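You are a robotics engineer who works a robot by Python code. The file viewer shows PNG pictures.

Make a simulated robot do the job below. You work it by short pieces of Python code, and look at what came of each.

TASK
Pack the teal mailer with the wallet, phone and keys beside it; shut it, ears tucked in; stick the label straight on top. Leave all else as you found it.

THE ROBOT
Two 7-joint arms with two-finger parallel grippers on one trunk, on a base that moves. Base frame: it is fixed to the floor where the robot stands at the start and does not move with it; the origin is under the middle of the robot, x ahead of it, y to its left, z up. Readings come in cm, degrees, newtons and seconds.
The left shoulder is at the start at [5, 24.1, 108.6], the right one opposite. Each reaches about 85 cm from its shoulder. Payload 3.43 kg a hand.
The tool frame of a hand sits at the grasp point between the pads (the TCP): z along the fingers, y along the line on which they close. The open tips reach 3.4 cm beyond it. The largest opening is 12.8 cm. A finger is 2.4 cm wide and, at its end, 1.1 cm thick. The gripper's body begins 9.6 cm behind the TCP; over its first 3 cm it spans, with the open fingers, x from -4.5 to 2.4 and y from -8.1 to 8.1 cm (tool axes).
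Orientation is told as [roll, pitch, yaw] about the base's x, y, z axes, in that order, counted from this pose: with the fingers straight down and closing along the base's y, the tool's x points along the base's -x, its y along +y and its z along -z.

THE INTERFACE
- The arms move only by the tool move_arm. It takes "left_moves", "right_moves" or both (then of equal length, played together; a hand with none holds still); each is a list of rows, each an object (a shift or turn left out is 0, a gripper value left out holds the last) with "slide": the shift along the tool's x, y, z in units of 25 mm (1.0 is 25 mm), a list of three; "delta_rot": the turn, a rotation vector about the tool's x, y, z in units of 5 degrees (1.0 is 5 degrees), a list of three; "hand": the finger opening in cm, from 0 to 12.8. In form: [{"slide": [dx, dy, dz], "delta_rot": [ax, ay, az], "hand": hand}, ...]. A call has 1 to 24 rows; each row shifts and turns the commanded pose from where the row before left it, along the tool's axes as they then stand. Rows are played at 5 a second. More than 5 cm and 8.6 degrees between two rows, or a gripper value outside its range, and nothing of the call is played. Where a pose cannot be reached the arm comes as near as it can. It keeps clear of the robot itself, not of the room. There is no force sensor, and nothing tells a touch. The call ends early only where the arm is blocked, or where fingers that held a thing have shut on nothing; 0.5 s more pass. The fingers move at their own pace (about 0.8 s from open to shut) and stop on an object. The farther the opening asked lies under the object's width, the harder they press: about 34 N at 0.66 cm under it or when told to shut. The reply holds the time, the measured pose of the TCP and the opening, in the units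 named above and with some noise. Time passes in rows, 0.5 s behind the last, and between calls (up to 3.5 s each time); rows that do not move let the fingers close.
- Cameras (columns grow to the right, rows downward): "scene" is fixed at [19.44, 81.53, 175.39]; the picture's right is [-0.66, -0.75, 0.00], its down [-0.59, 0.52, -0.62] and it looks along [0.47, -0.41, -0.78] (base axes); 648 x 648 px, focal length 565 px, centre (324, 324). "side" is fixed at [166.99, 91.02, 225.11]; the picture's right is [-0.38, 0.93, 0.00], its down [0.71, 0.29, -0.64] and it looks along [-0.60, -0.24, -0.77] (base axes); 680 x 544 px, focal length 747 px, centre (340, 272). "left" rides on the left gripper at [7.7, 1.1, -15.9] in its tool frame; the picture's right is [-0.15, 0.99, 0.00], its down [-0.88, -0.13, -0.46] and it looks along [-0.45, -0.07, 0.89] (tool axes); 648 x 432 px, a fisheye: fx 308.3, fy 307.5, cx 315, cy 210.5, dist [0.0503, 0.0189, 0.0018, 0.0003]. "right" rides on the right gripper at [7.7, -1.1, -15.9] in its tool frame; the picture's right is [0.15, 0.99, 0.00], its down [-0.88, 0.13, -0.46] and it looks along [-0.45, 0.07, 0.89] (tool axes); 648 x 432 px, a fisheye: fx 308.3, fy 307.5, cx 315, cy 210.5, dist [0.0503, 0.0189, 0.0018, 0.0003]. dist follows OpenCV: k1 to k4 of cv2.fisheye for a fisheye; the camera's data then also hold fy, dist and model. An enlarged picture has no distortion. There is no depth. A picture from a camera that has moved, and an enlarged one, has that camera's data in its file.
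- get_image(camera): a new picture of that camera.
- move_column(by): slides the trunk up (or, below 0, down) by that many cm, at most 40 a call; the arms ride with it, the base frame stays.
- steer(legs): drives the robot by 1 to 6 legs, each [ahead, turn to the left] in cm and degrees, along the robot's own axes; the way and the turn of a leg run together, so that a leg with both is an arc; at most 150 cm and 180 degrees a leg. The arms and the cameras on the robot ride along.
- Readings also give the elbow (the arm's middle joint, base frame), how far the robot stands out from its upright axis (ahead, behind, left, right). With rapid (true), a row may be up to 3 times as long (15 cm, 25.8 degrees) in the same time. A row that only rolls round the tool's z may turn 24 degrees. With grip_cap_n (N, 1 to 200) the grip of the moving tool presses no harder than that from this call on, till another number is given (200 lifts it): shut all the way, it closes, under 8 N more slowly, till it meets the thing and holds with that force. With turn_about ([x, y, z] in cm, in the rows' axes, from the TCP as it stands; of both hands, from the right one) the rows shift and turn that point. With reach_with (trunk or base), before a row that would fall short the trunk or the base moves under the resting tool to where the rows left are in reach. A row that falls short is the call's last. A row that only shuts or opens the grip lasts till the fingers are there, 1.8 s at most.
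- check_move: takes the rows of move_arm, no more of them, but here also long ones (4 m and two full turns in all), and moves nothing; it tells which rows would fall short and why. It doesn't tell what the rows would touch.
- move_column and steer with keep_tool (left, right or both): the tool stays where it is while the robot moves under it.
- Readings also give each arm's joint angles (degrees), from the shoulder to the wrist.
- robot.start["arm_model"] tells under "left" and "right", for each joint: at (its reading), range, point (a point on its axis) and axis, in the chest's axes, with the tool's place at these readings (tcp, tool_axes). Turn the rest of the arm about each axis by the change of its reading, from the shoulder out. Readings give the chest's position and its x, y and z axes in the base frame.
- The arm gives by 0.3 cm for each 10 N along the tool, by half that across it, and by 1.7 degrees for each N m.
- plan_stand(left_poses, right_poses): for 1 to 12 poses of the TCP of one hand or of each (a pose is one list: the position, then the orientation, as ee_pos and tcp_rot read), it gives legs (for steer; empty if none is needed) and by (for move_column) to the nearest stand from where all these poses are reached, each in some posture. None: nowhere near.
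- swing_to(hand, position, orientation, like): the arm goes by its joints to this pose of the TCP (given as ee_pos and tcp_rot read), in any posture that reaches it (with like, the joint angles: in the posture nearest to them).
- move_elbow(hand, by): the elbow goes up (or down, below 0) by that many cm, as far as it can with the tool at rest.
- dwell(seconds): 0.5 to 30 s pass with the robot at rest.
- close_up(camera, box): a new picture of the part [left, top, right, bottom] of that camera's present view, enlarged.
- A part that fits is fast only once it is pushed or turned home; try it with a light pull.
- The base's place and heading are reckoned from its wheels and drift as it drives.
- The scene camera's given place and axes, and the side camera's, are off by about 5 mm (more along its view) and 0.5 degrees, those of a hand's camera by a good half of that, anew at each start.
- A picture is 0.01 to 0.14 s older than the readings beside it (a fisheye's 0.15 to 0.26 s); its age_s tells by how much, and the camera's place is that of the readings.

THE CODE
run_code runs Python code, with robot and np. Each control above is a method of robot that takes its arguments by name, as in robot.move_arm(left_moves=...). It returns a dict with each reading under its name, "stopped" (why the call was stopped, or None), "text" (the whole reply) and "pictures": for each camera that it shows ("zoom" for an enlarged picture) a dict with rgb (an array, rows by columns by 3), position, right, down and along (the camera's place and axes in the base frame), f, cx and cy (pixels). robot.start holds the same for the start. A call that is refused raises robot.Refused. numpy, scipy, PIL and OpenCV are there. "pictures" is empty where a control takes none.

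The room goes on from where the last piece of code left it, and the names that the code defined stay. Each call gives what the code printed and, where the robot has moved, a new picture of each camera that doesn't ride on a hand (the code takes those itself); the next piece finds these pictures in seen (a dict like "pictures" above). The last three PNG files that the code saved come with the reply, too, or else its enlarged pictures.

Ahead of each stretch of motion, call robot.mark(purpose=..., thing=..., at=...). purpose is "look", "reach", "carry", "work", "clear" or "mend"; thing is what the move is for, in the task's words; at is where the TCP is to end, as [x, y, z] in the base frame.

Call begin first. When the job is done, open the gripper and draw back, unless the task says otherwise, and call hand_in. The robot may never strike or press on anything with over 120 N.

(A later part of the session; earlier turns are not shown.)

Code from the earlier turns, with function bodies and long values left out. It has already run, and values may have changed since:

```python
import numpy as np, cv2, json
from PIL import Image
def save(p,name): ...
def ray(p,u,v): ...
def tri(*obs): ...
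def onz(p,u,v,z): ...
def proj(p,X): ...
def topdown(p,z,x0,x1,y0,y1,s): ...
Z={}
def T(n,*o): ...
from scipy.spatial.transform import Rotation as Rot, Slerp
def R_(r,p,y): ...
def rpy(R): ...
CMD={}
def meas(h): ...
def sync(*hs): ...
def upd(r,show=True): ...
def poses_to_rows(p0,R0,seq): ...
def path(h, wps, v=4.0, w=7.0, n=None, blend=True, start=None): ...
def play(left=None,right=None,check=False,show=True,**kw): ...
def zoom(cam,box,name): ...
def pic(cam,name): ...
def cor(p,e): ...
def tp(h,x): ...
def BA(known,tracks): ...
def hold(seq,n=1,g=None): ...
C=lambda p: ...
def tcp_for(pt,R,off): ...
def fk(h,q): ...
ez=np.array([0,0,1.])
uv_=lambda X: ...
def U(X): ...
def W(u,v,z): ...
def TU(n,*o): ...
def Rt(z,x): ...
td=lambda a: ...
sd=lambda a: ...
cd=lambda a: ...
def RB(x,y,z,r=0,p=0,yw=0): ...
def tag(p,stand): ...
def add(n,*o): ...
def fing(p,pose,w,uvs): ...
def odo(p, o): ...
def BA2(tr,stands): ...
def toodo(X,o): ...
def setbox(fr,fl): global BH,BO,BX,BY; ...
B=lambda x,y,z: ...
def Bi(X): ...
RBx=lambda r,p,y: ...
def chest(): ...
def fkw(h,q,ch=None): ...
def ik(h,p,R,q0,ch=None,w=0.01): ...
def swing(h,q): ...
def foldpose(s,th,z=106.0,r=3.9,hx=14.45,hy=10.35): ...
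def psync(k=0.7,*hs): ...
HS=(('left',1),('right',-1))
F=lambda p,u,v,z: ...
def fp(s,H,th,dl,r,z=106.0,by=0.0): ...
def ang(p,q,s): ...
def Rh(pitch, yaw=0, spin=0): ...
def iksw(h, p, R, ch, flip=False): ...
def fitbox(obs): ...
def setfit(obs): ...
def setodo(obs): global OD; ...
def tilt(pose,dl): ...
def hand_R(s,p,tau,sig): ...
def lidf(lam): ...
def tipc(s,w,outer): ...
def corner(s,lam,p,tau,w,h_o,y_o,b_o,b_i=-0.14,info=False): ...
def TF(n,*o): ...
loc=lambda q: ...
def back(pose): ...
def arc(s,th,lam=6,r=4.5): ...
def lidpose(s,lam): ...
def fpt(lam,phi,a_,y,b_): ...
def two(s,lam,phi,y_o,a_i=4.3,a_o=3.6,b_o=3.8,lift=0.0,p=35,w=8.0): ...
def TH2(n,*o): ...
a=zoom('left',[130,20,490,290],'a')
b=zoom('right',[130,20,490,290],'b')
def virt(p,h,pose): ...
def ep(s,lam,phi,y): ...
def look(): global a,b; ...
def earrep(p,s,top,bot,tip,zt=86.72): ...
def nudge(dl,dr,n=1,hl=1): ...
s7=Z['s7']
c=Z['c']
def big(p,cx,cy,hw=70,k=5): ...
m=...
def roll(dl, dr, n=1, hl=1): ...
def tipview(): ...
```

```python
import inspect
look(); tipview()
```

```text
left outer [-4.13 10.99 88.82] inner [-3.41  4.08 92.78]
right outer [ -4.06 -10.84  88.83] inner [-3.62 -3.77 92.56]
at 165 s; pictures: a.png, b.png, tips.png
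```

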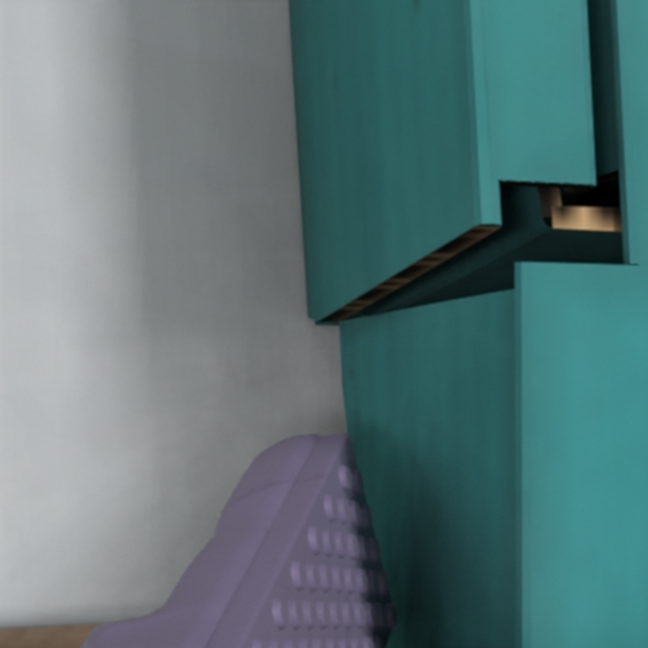

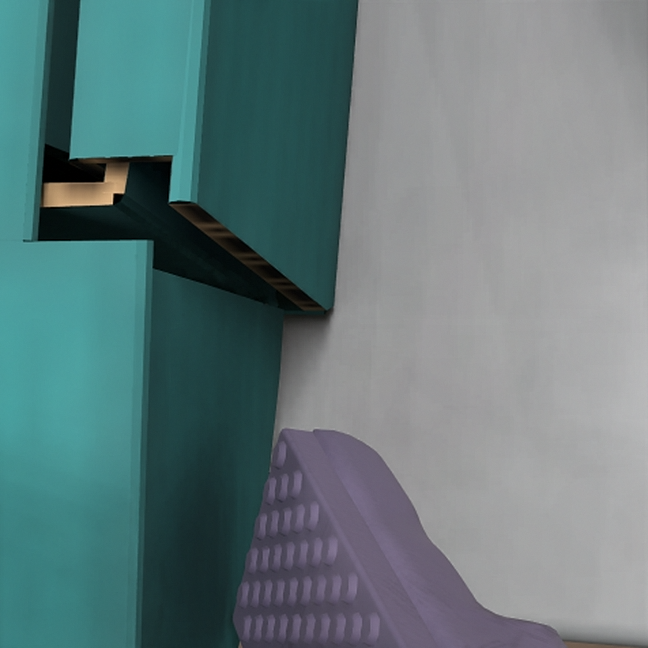

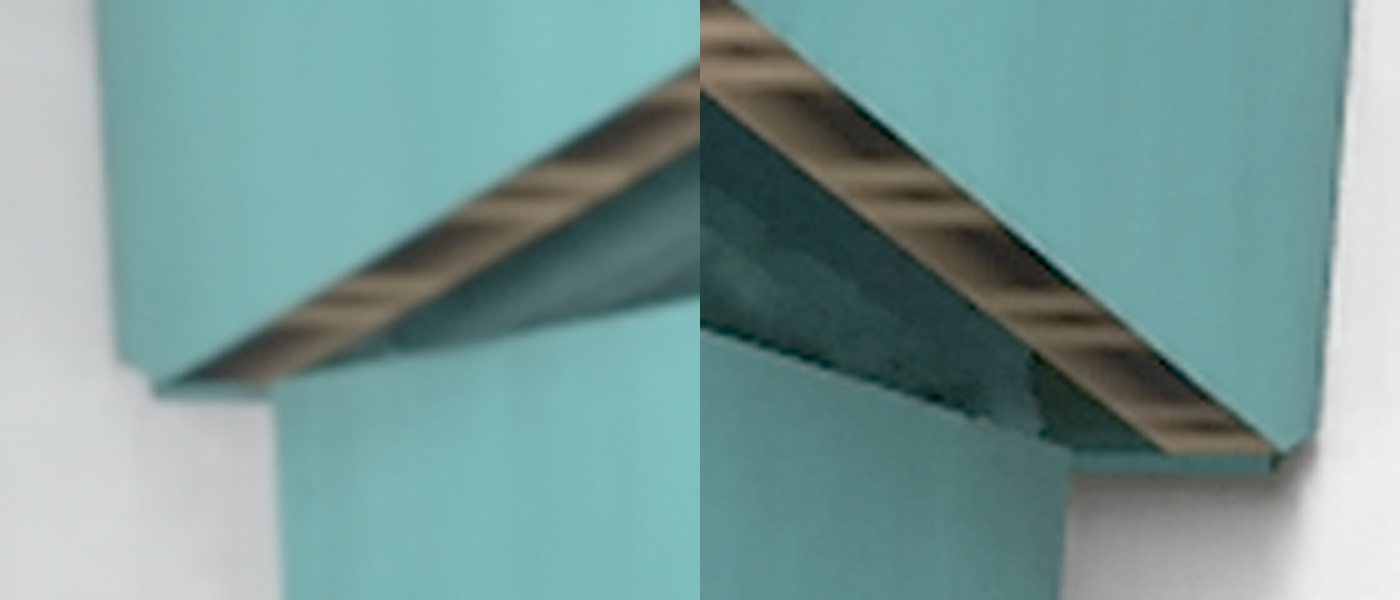

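```python
l=pic('left','l'); r_=pic('right','r'); 
Image.fromarray(np.hstack([l['rgb'],r_['rgb']])).save('hands.png')
s1=pic('scene','s1'); s2=pic('side','s2')
Image.fromarray(np.hstack([l['rgb'],r_['rgb']])).save('hands.png')
for h,s in HS:
    p,R=meas(h); print(h,Bi(p),Bi(CMD[h][0]), rpy(R))
```

```text
left [-4.13  9.29 93.93] [-4.11  9.34 93.79] [31.6 19.2 98.4]
right [-4.14 -8.97 93.88] [-4.2  -9.12 93.8 ] [-29.7  19.9  66.5]
at 165 s; pictures: s1.png, s2.png, hands.png
```

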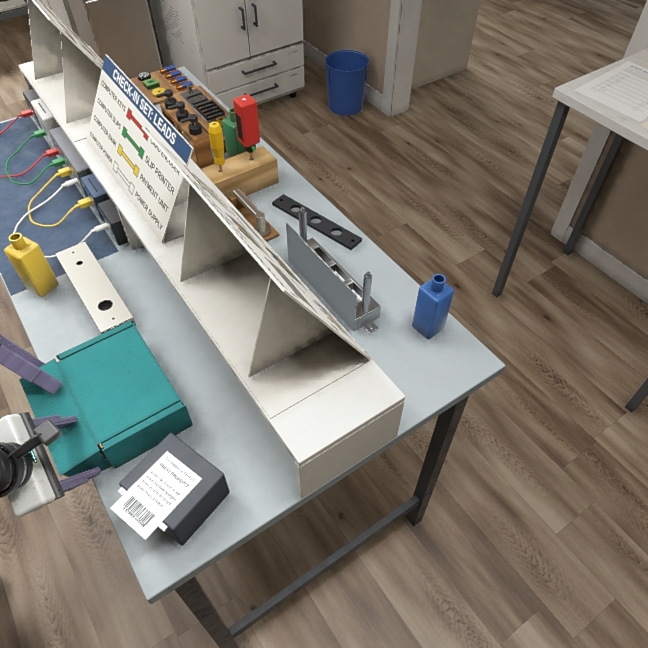

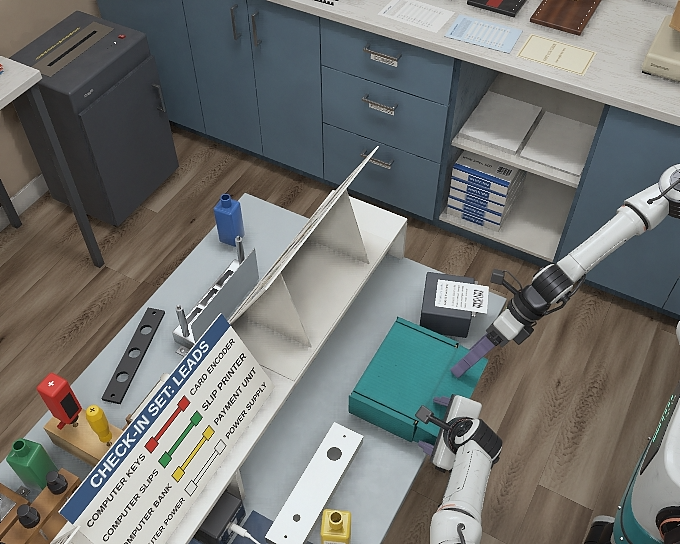

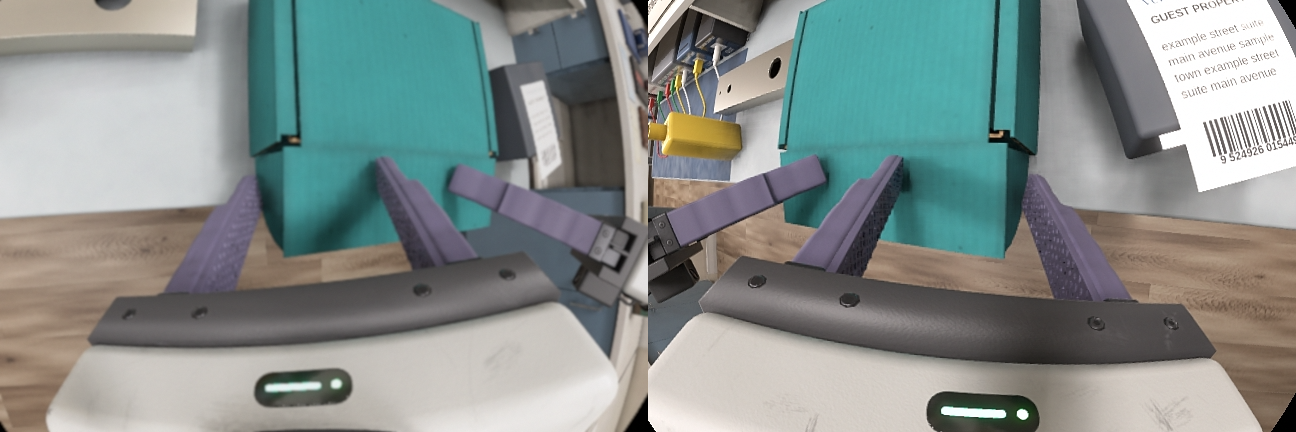

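```python
robot.mark(purpose='work',thing='teal mailer: tuck the ears in',at=[float(x) for x in CMD['right'][0]])
roll(None,(1.8,-0.1)); look(); tipview()
```

```text
err right [ 0.11 -0.13  0.23] [-0.1 -0.1  0.3]
left outer [-4.1  11.01 88.82] inner [-3.4   4.08 92.76]
right outer [ -4.01 -11.01  89.13] inner [-3.59 -3.8  92.58]
at 166 s; pictures: scene, side, a.png, b.png, tips.png
```

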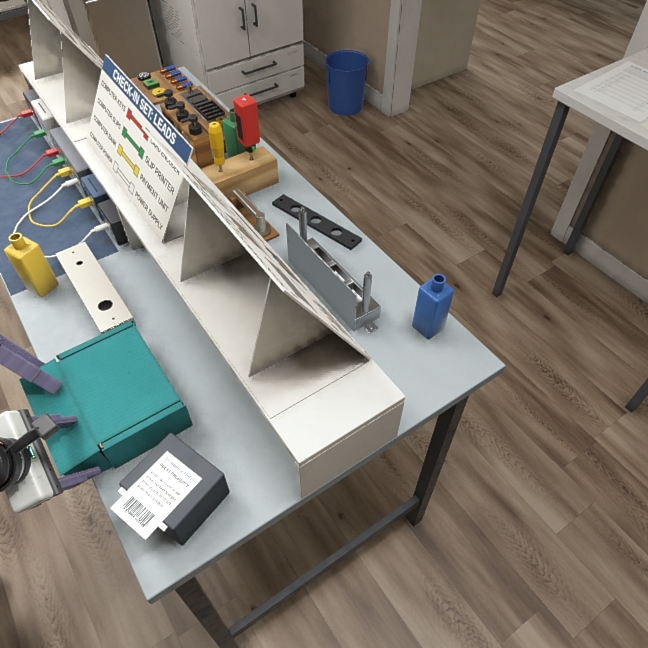

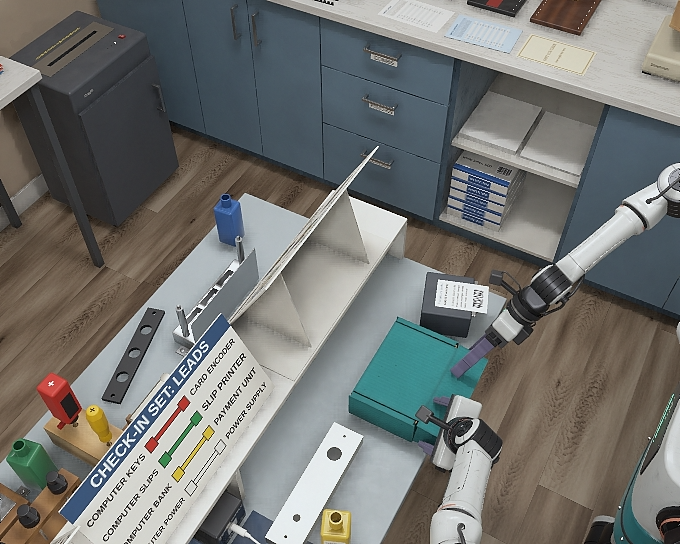

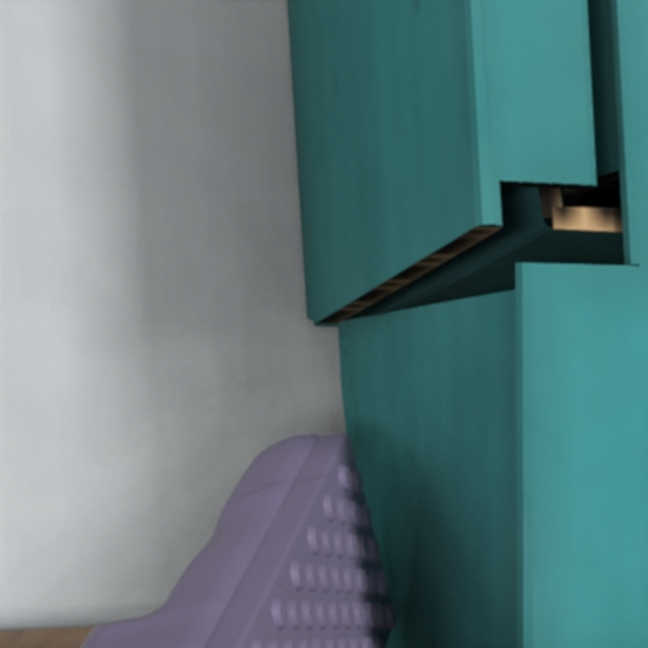

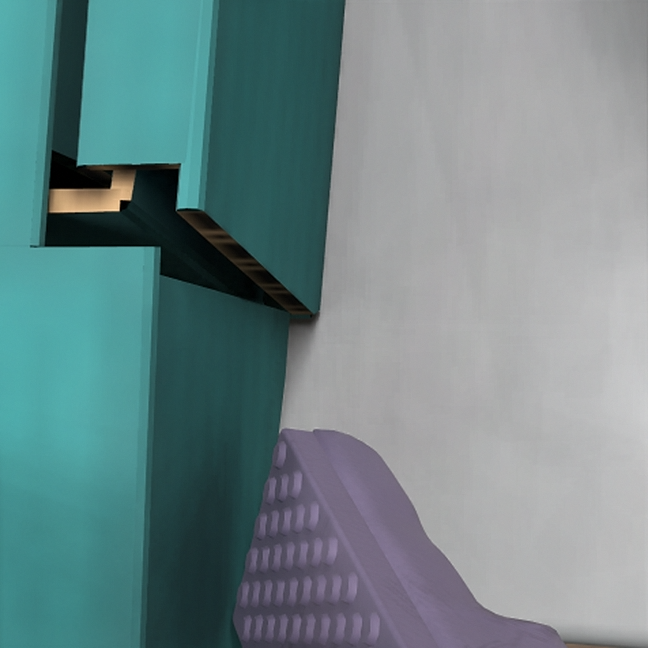

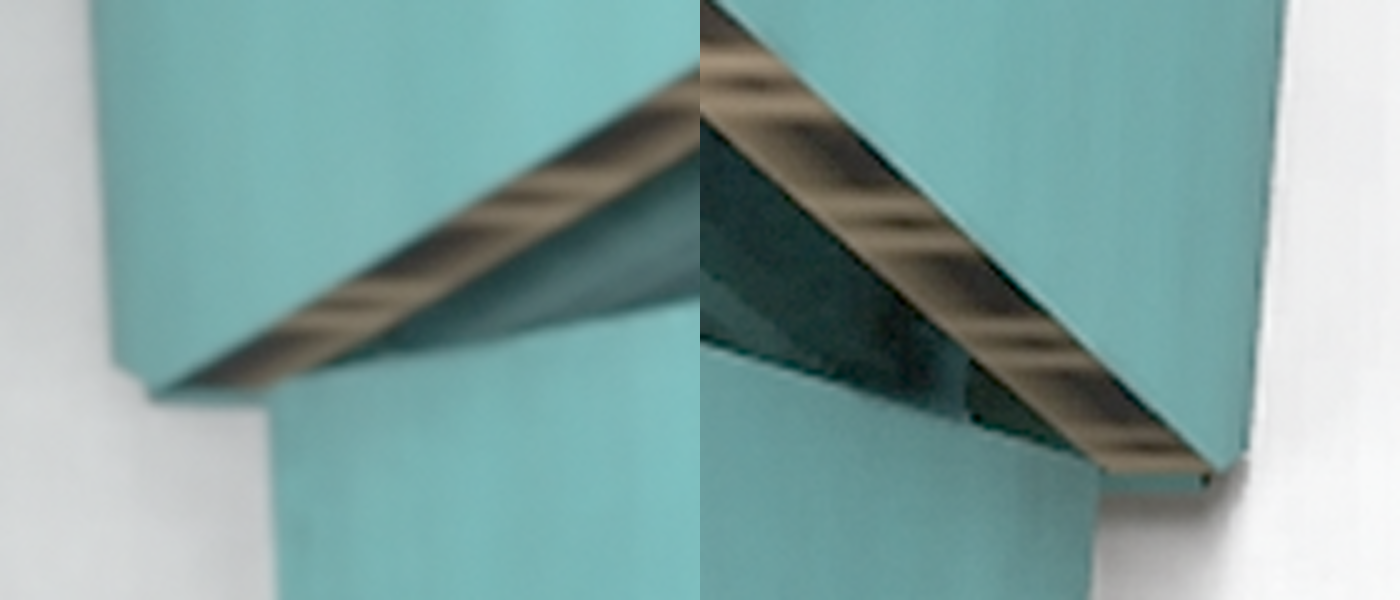

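```python
nudge((0.03,0,-0.3),(0.03,0,-0.22),n=2); look(); tipview()
```

```text
err left [0.04 0.15 0.31] [-0.4  0.5 -0.1]
  err right [ 0.11 -0.08  0.41] [-0.3 -0.2  0.4]
left outer [-4.21 11.04 88.69] inner [-3.5   4.14 92.67]
right outer [ -4.01 -11.    89.08] inner [-3.61 -3.8  92.55]
at 167 s; pictures: scene, side, a.png, b.png, tips.png
```

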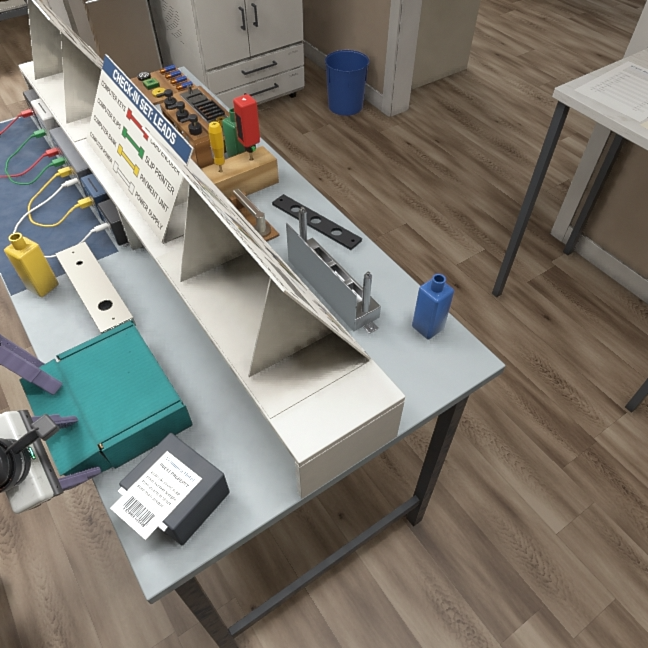

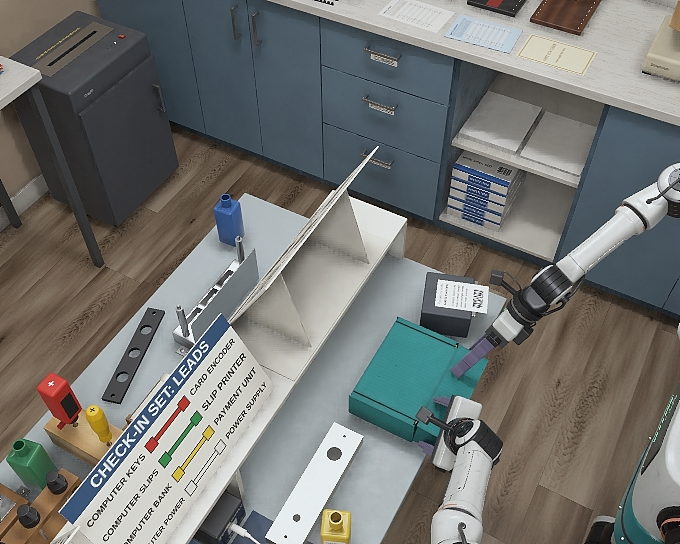

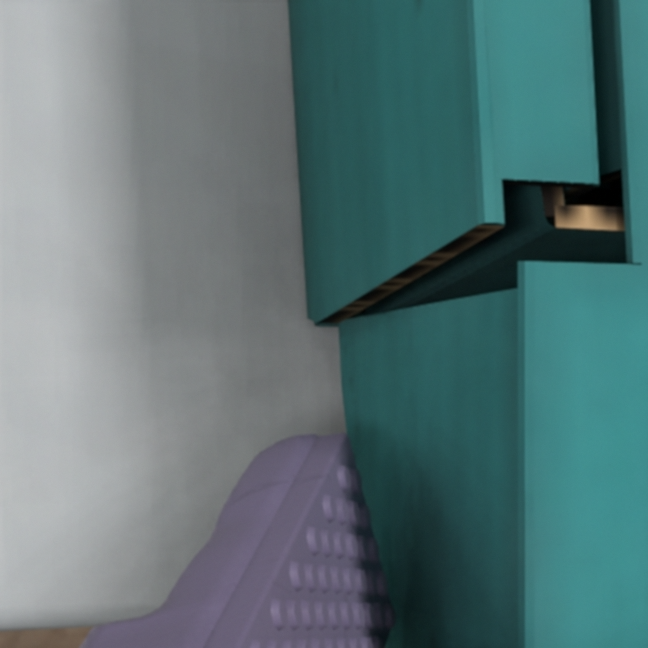

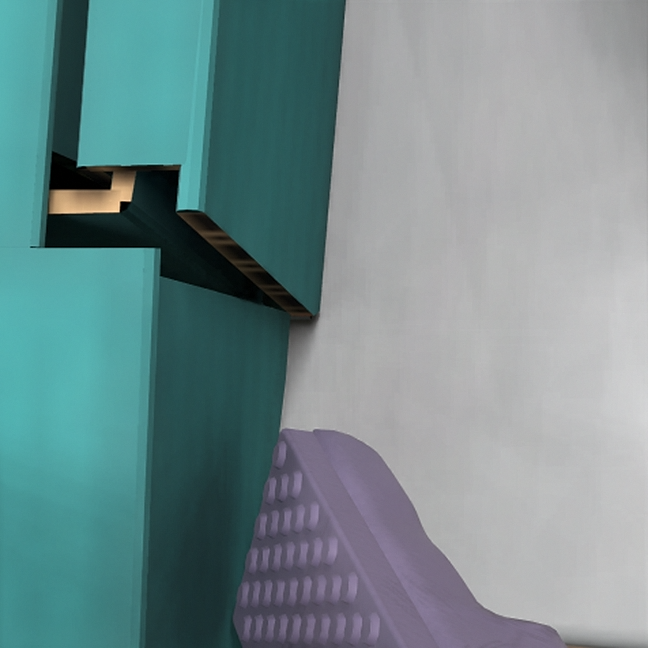

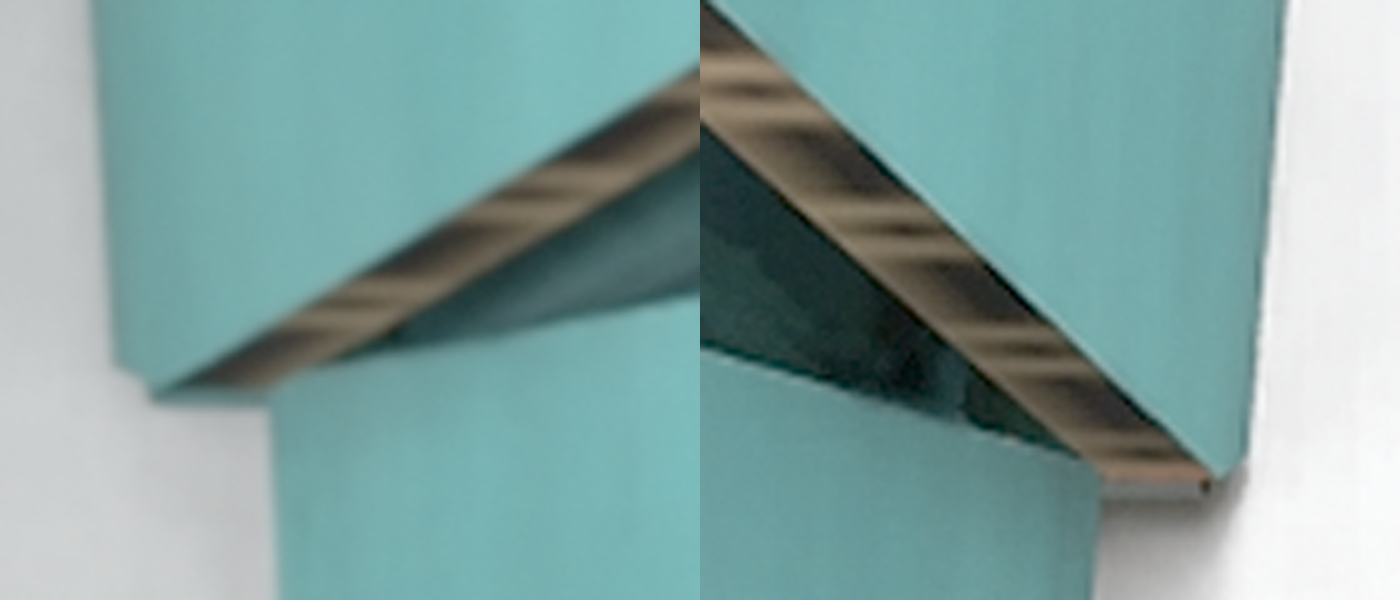

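```python
roll((-0.8,0.08),(-0.7,0.15),n=2); look(); tipview()
```

```text
err left [0.04 0.14 0.27] [-0.3  0.1  0. ]
  err right [ 0.11 -0.05  0.15] [-0.2 -0.5  0.4]
left outer [-4.22 11.01 88.63] inner [-3.47  4.15 92.67]
right outer [ -4.05 -10.94  88.87] inner [-3.64 -3.8  92.46]
at 168 s; pictures: scene, side, a.png, b.png, tips.png
```

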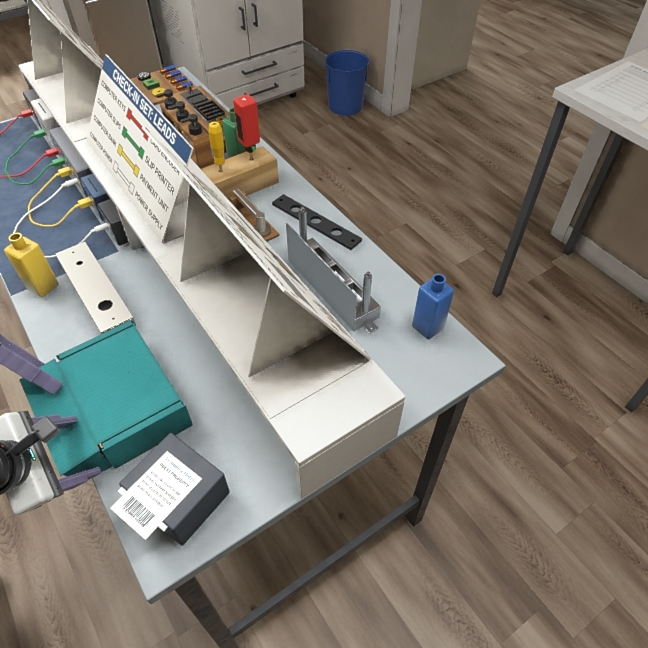

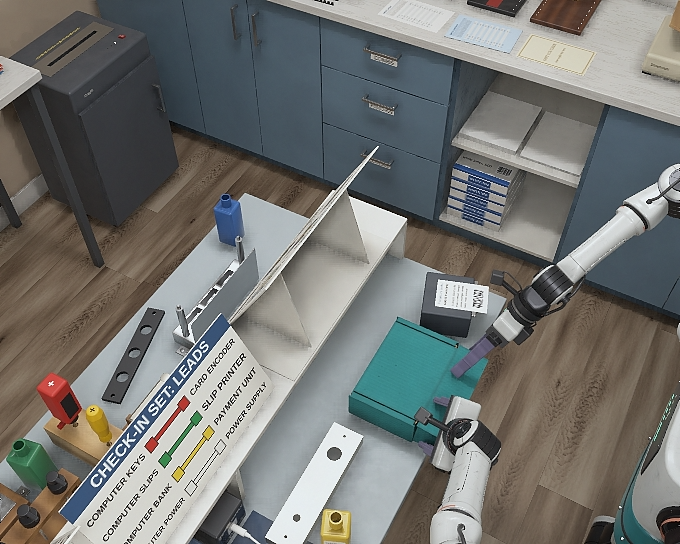

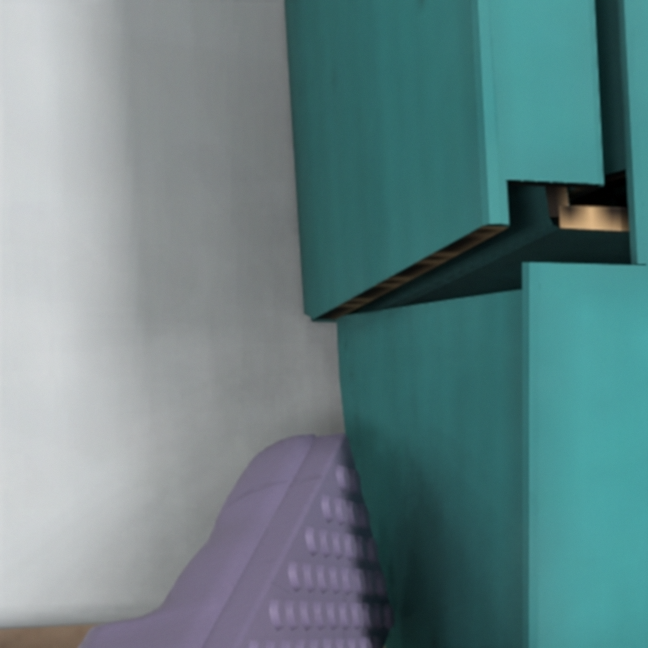

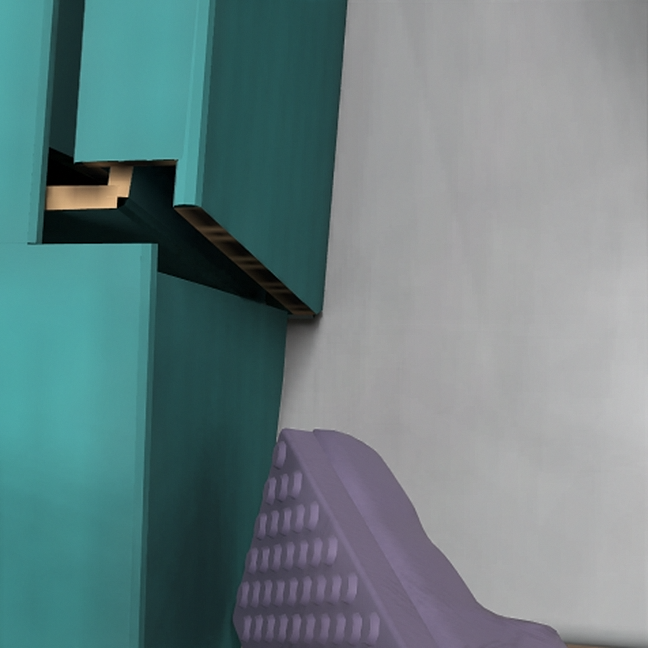

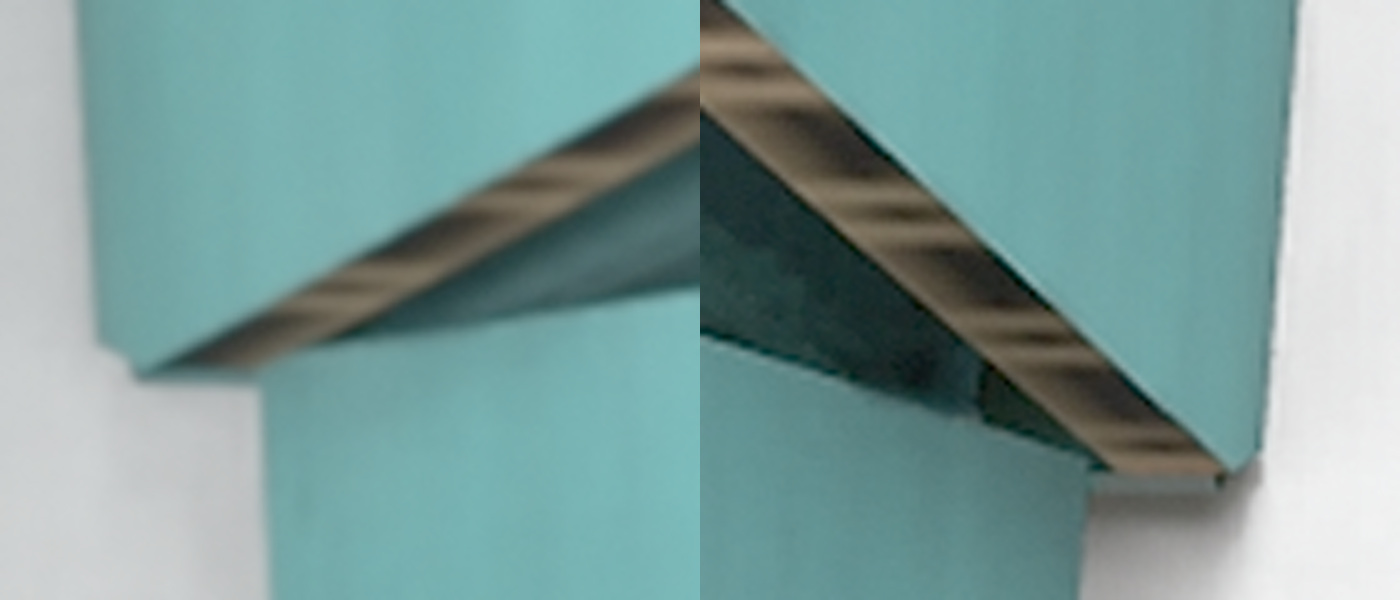

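```python
roll((-0.8,0.04),(0,-0.05),n=2); look(); tipview()
```

```text
err left [0.02 0.09 0.11] [-0.3  0.1 -0.1]
  err right [ 0.14 -0.07  0.21] [-0.2 -0.5  0.4]
left outer [-4.17 10.95 88.42] inner [-3.44  4.14 92.55]
right outer [ -4.03 -10.9   88.88] inner [-3.62 -3.77 92.47]
at 168 s; pictures: scene, side, a.png, b.png, tips.png
```

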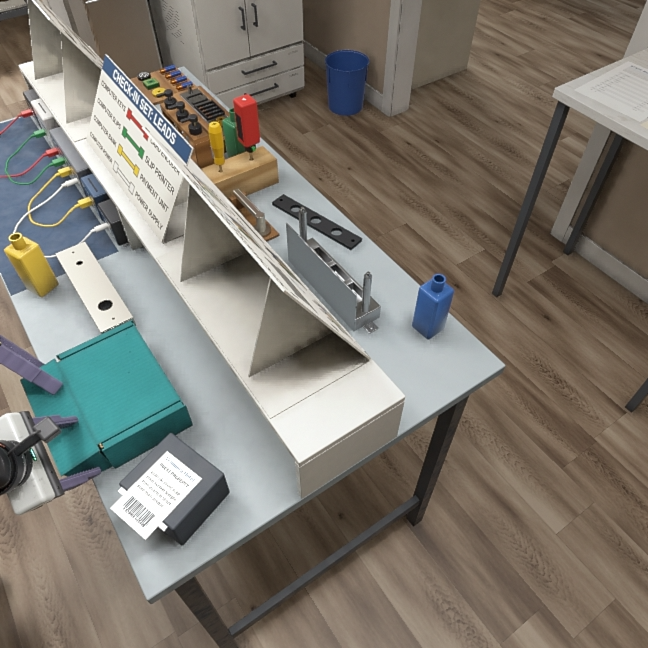

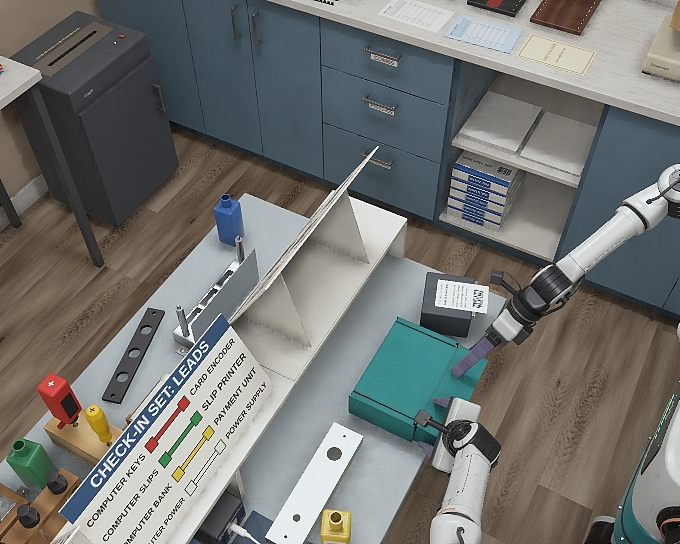

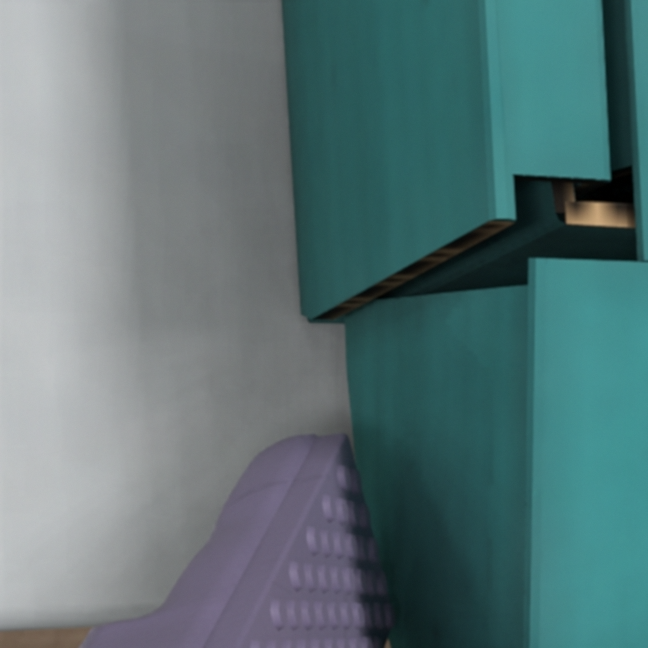

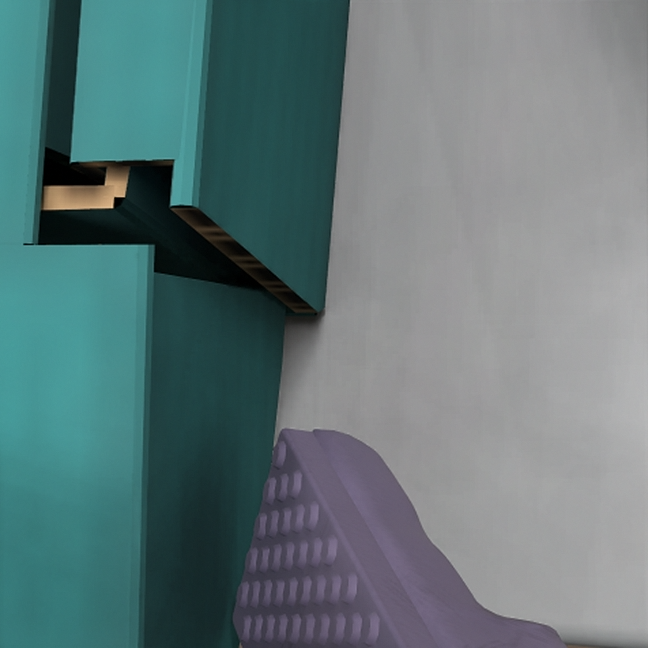

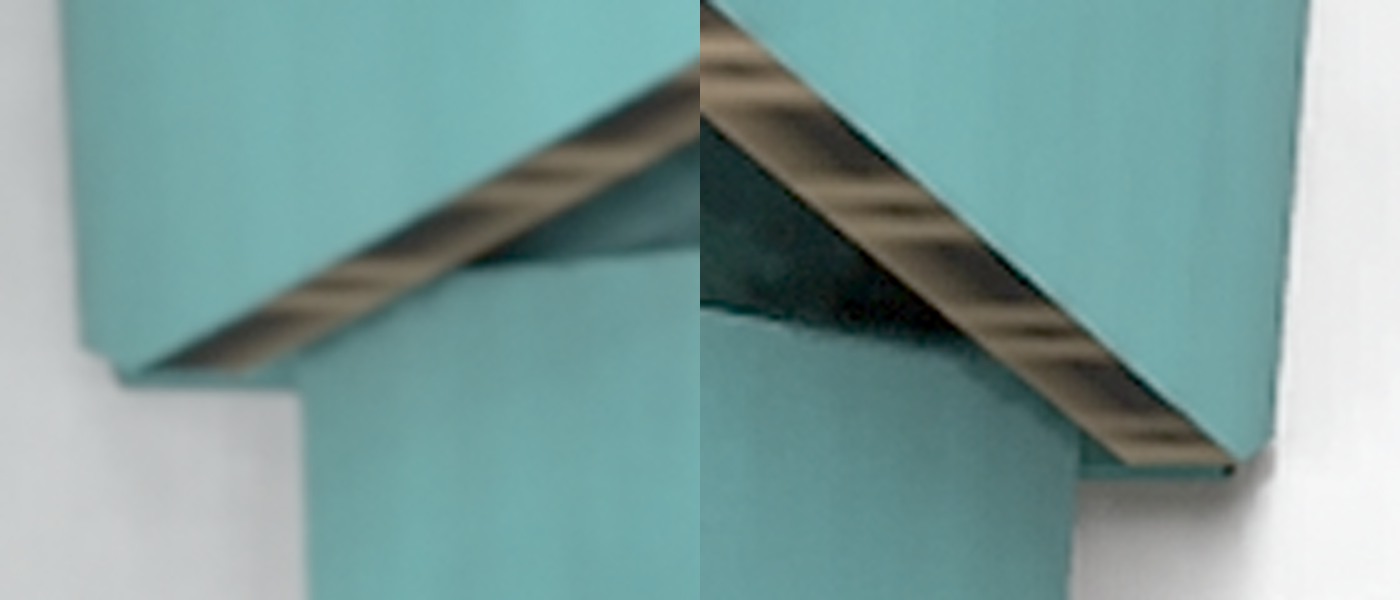

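```python
roll((1.0,-0.5,0.1),(1.0,-0.45,0.1),n=3); look(); tipview()
```

```text
err left [-0.04  0.01  0.37] [-0.   0.6 -0.4]
  err right [ 0.01 -0.09  0.25] [-0.6 -0.7  0.2]
left outer [-3.99 10.92 88.28] inner [-3.27  4.07 92.36]
right outer [ -3.87 -11.07  88.58] inner [-3.46 -3.89 92.09]
at 170 s; pictures: scene, side, a.png, b.png, tips.png
```

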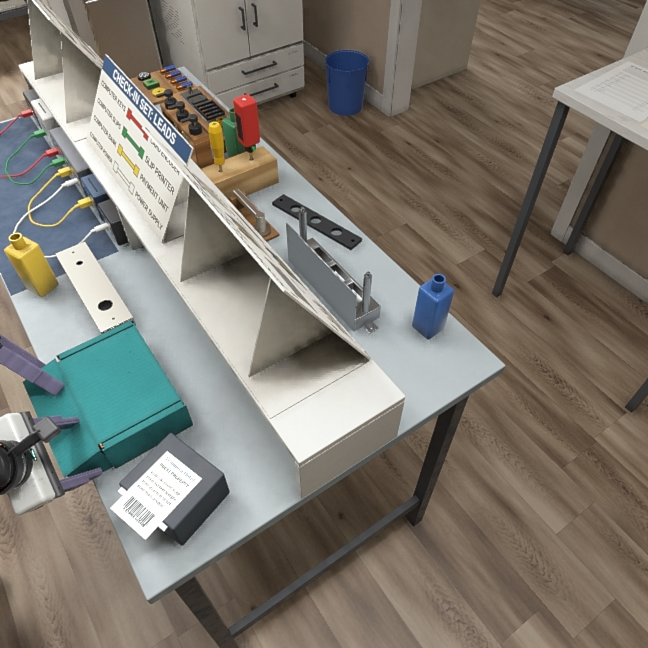

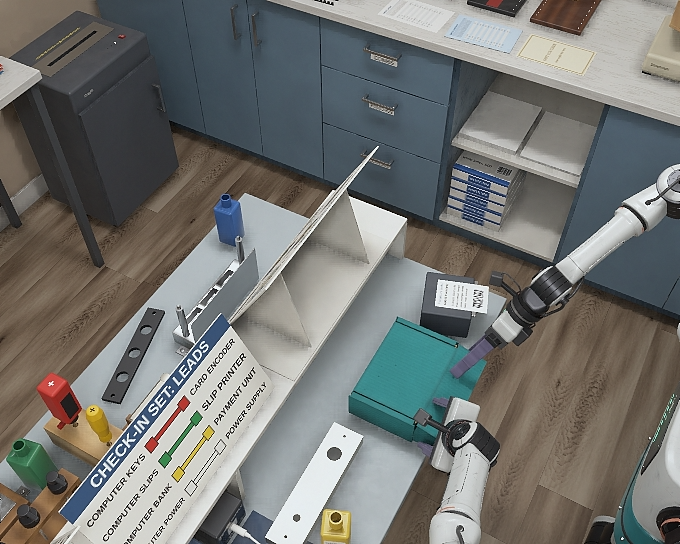

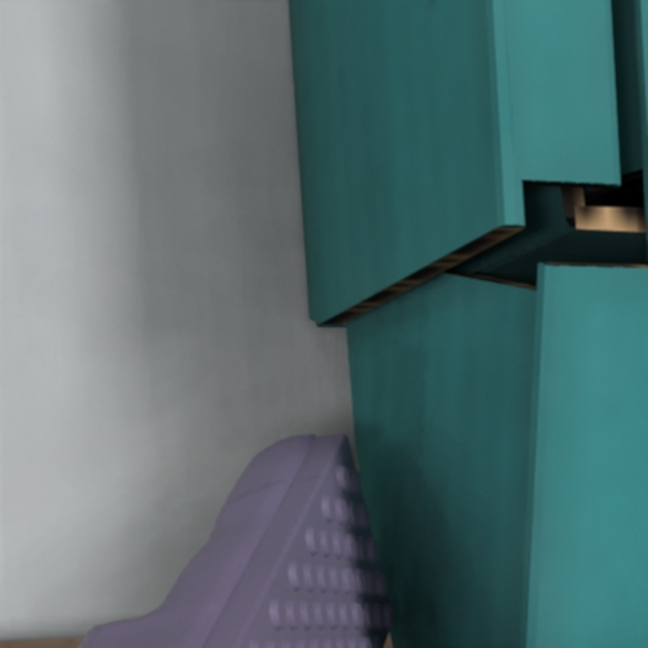

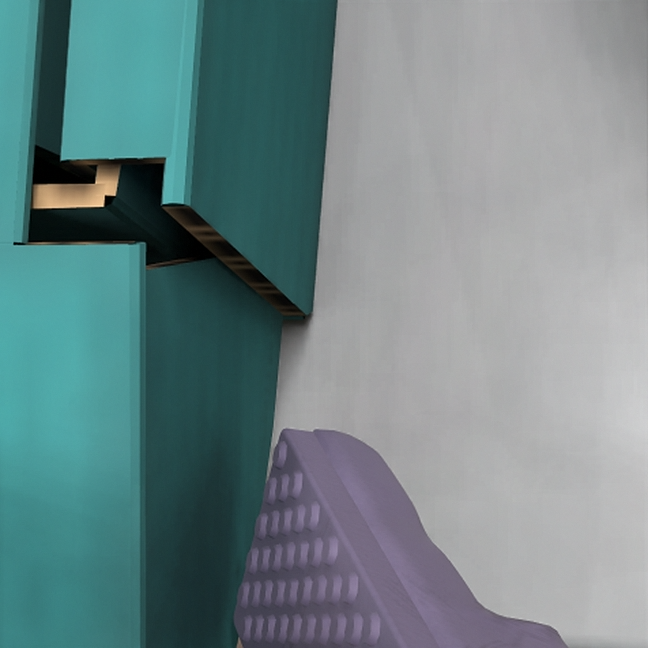

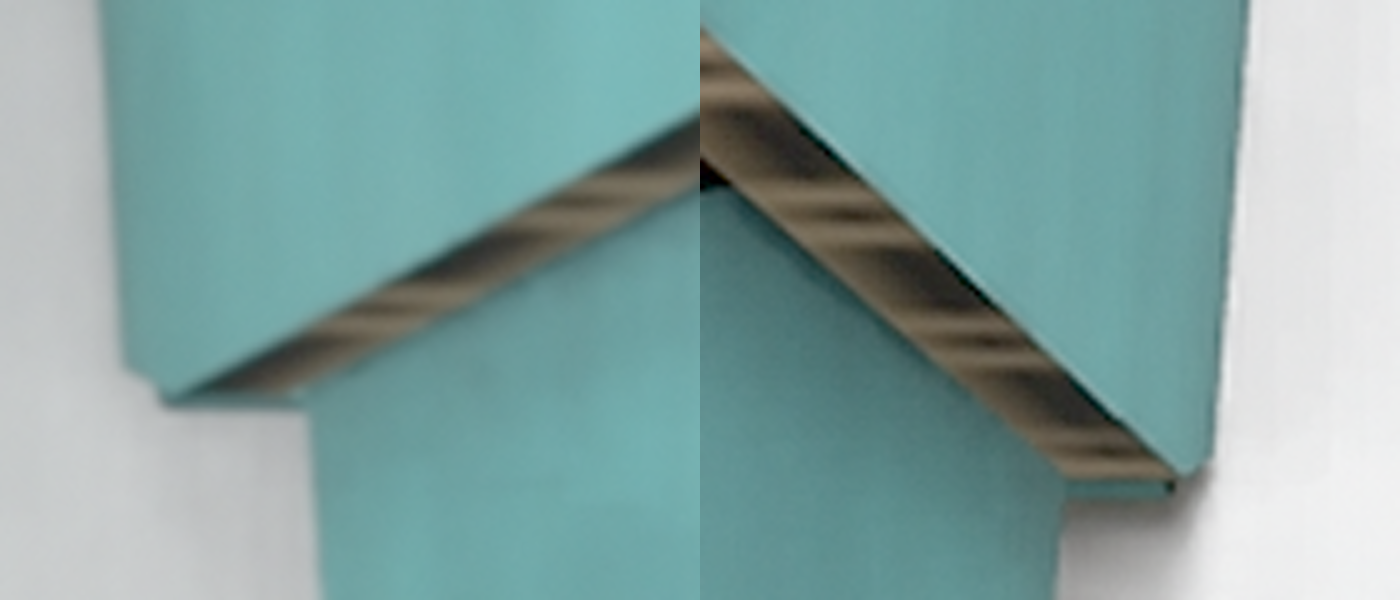

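```python
roll((10,-0.85,0.36),(10,-0.95,0.42),n=5); look(); 
l=pic('left','l'); r_=pic('right','r'); save(a,'a.png'); save(b,'b.png')
Image.fromarray(np.hstack([l['rgb'],r_['rgb']])).save('hands.png')
```

```text
err left [0.04 0.04 0.75] [-0.9  1.7 -0.2]
  err right [0.07 0.14 0.89] [-1.1 -1.2  0.1]
left outer [-3.58 11.51 89.02] inner [-2.91  4.11 91.98]
right outer [ -3.66 -11.48  89.54] inner [-3.24 -3.83 91.83]
at 171 s; pictures: scene, side, a.png, b.png, hands.png
```

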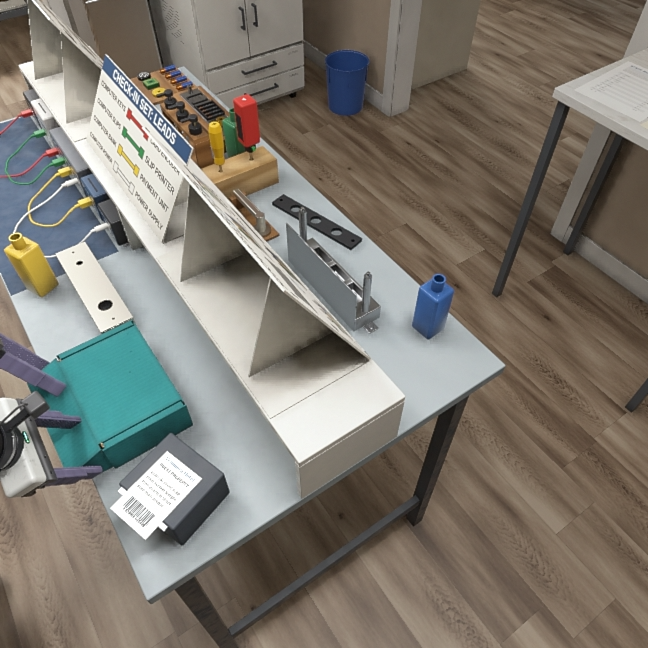

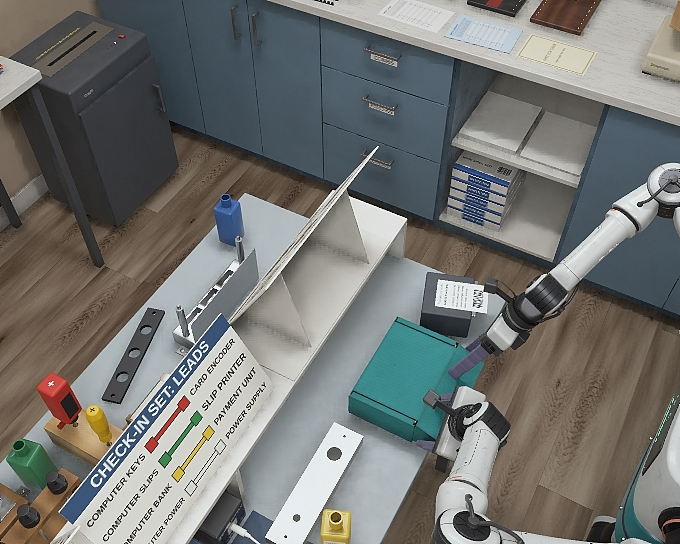

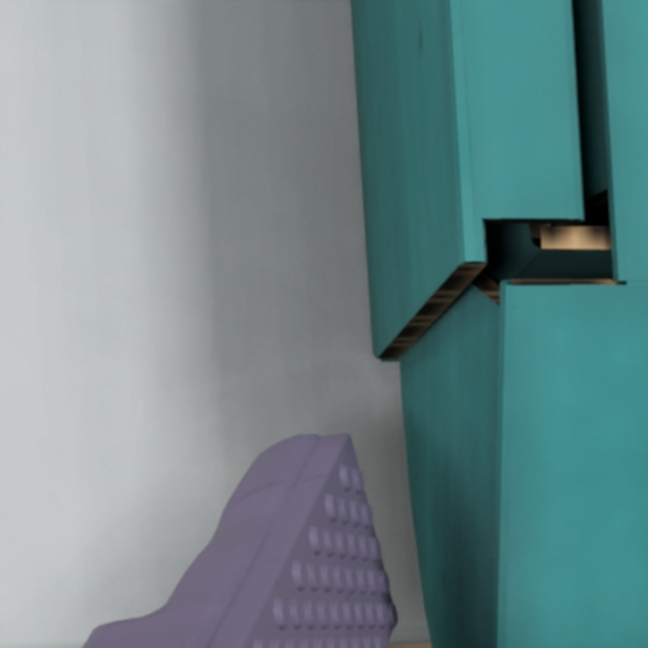

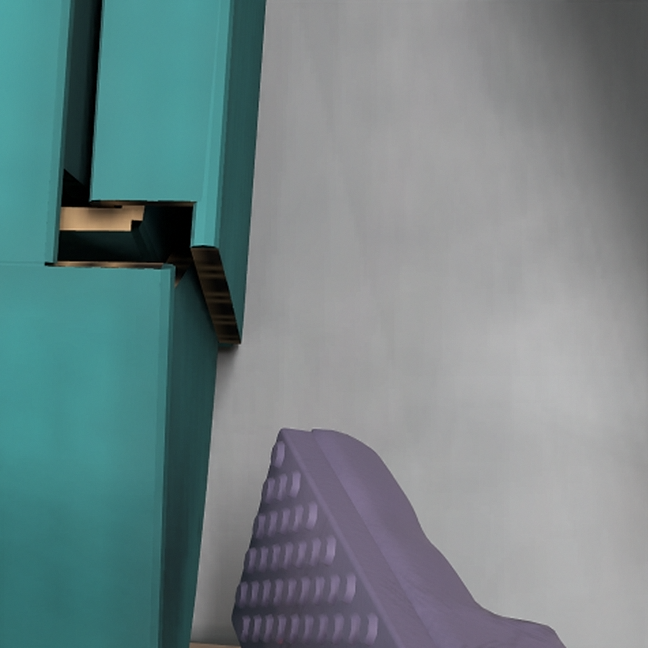

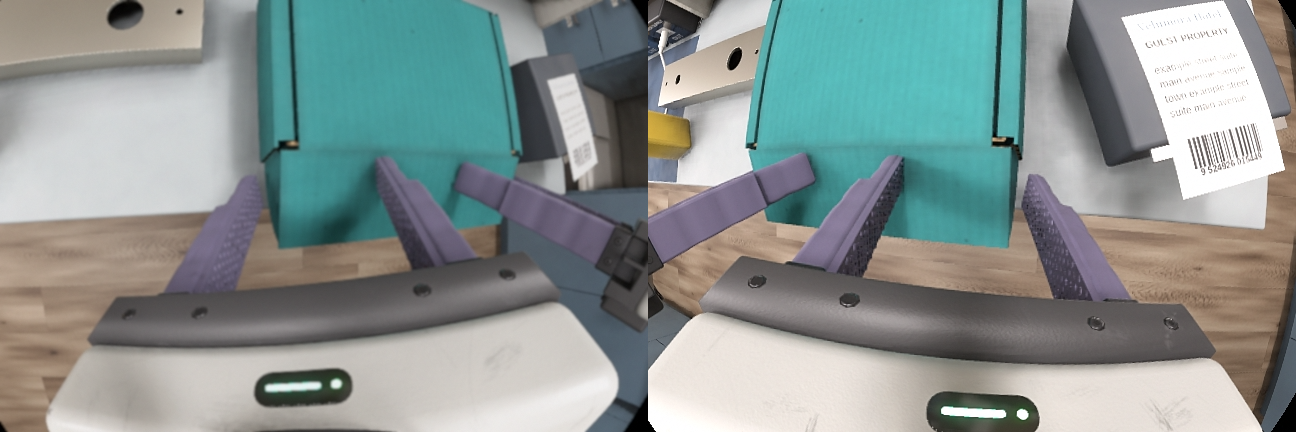

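```python
z1=zoom('scene',[30,400,138,508],'z1'); z2=zoom('side',[385,380,475,470],'z2'); z3=zoom('right',[325,110,425,210],'z3')
def enh(cam,box,name,n=3,g=0.55,top=170):
    m=np.mean([robot.close_up(camera=cam,box=box)['pictures']['zoom']['rgb'].astype(float) for i in range(n)],0)
    im=(255*np.clip(m/top,0,1)**g).astype('u1'); 
    if name: Image.fromarray(im).save(name)
    return im
save(z1,'z1.png'); save(z2,'z2.png')
Image.fromarray(np.hstack([enh('left',[245,120,317,192],None),enh('right',[325,115,397,187],None)])).save('slots.png')
```

```text
at 171 s; pictures: z1.png, z2.png, slots.png
```

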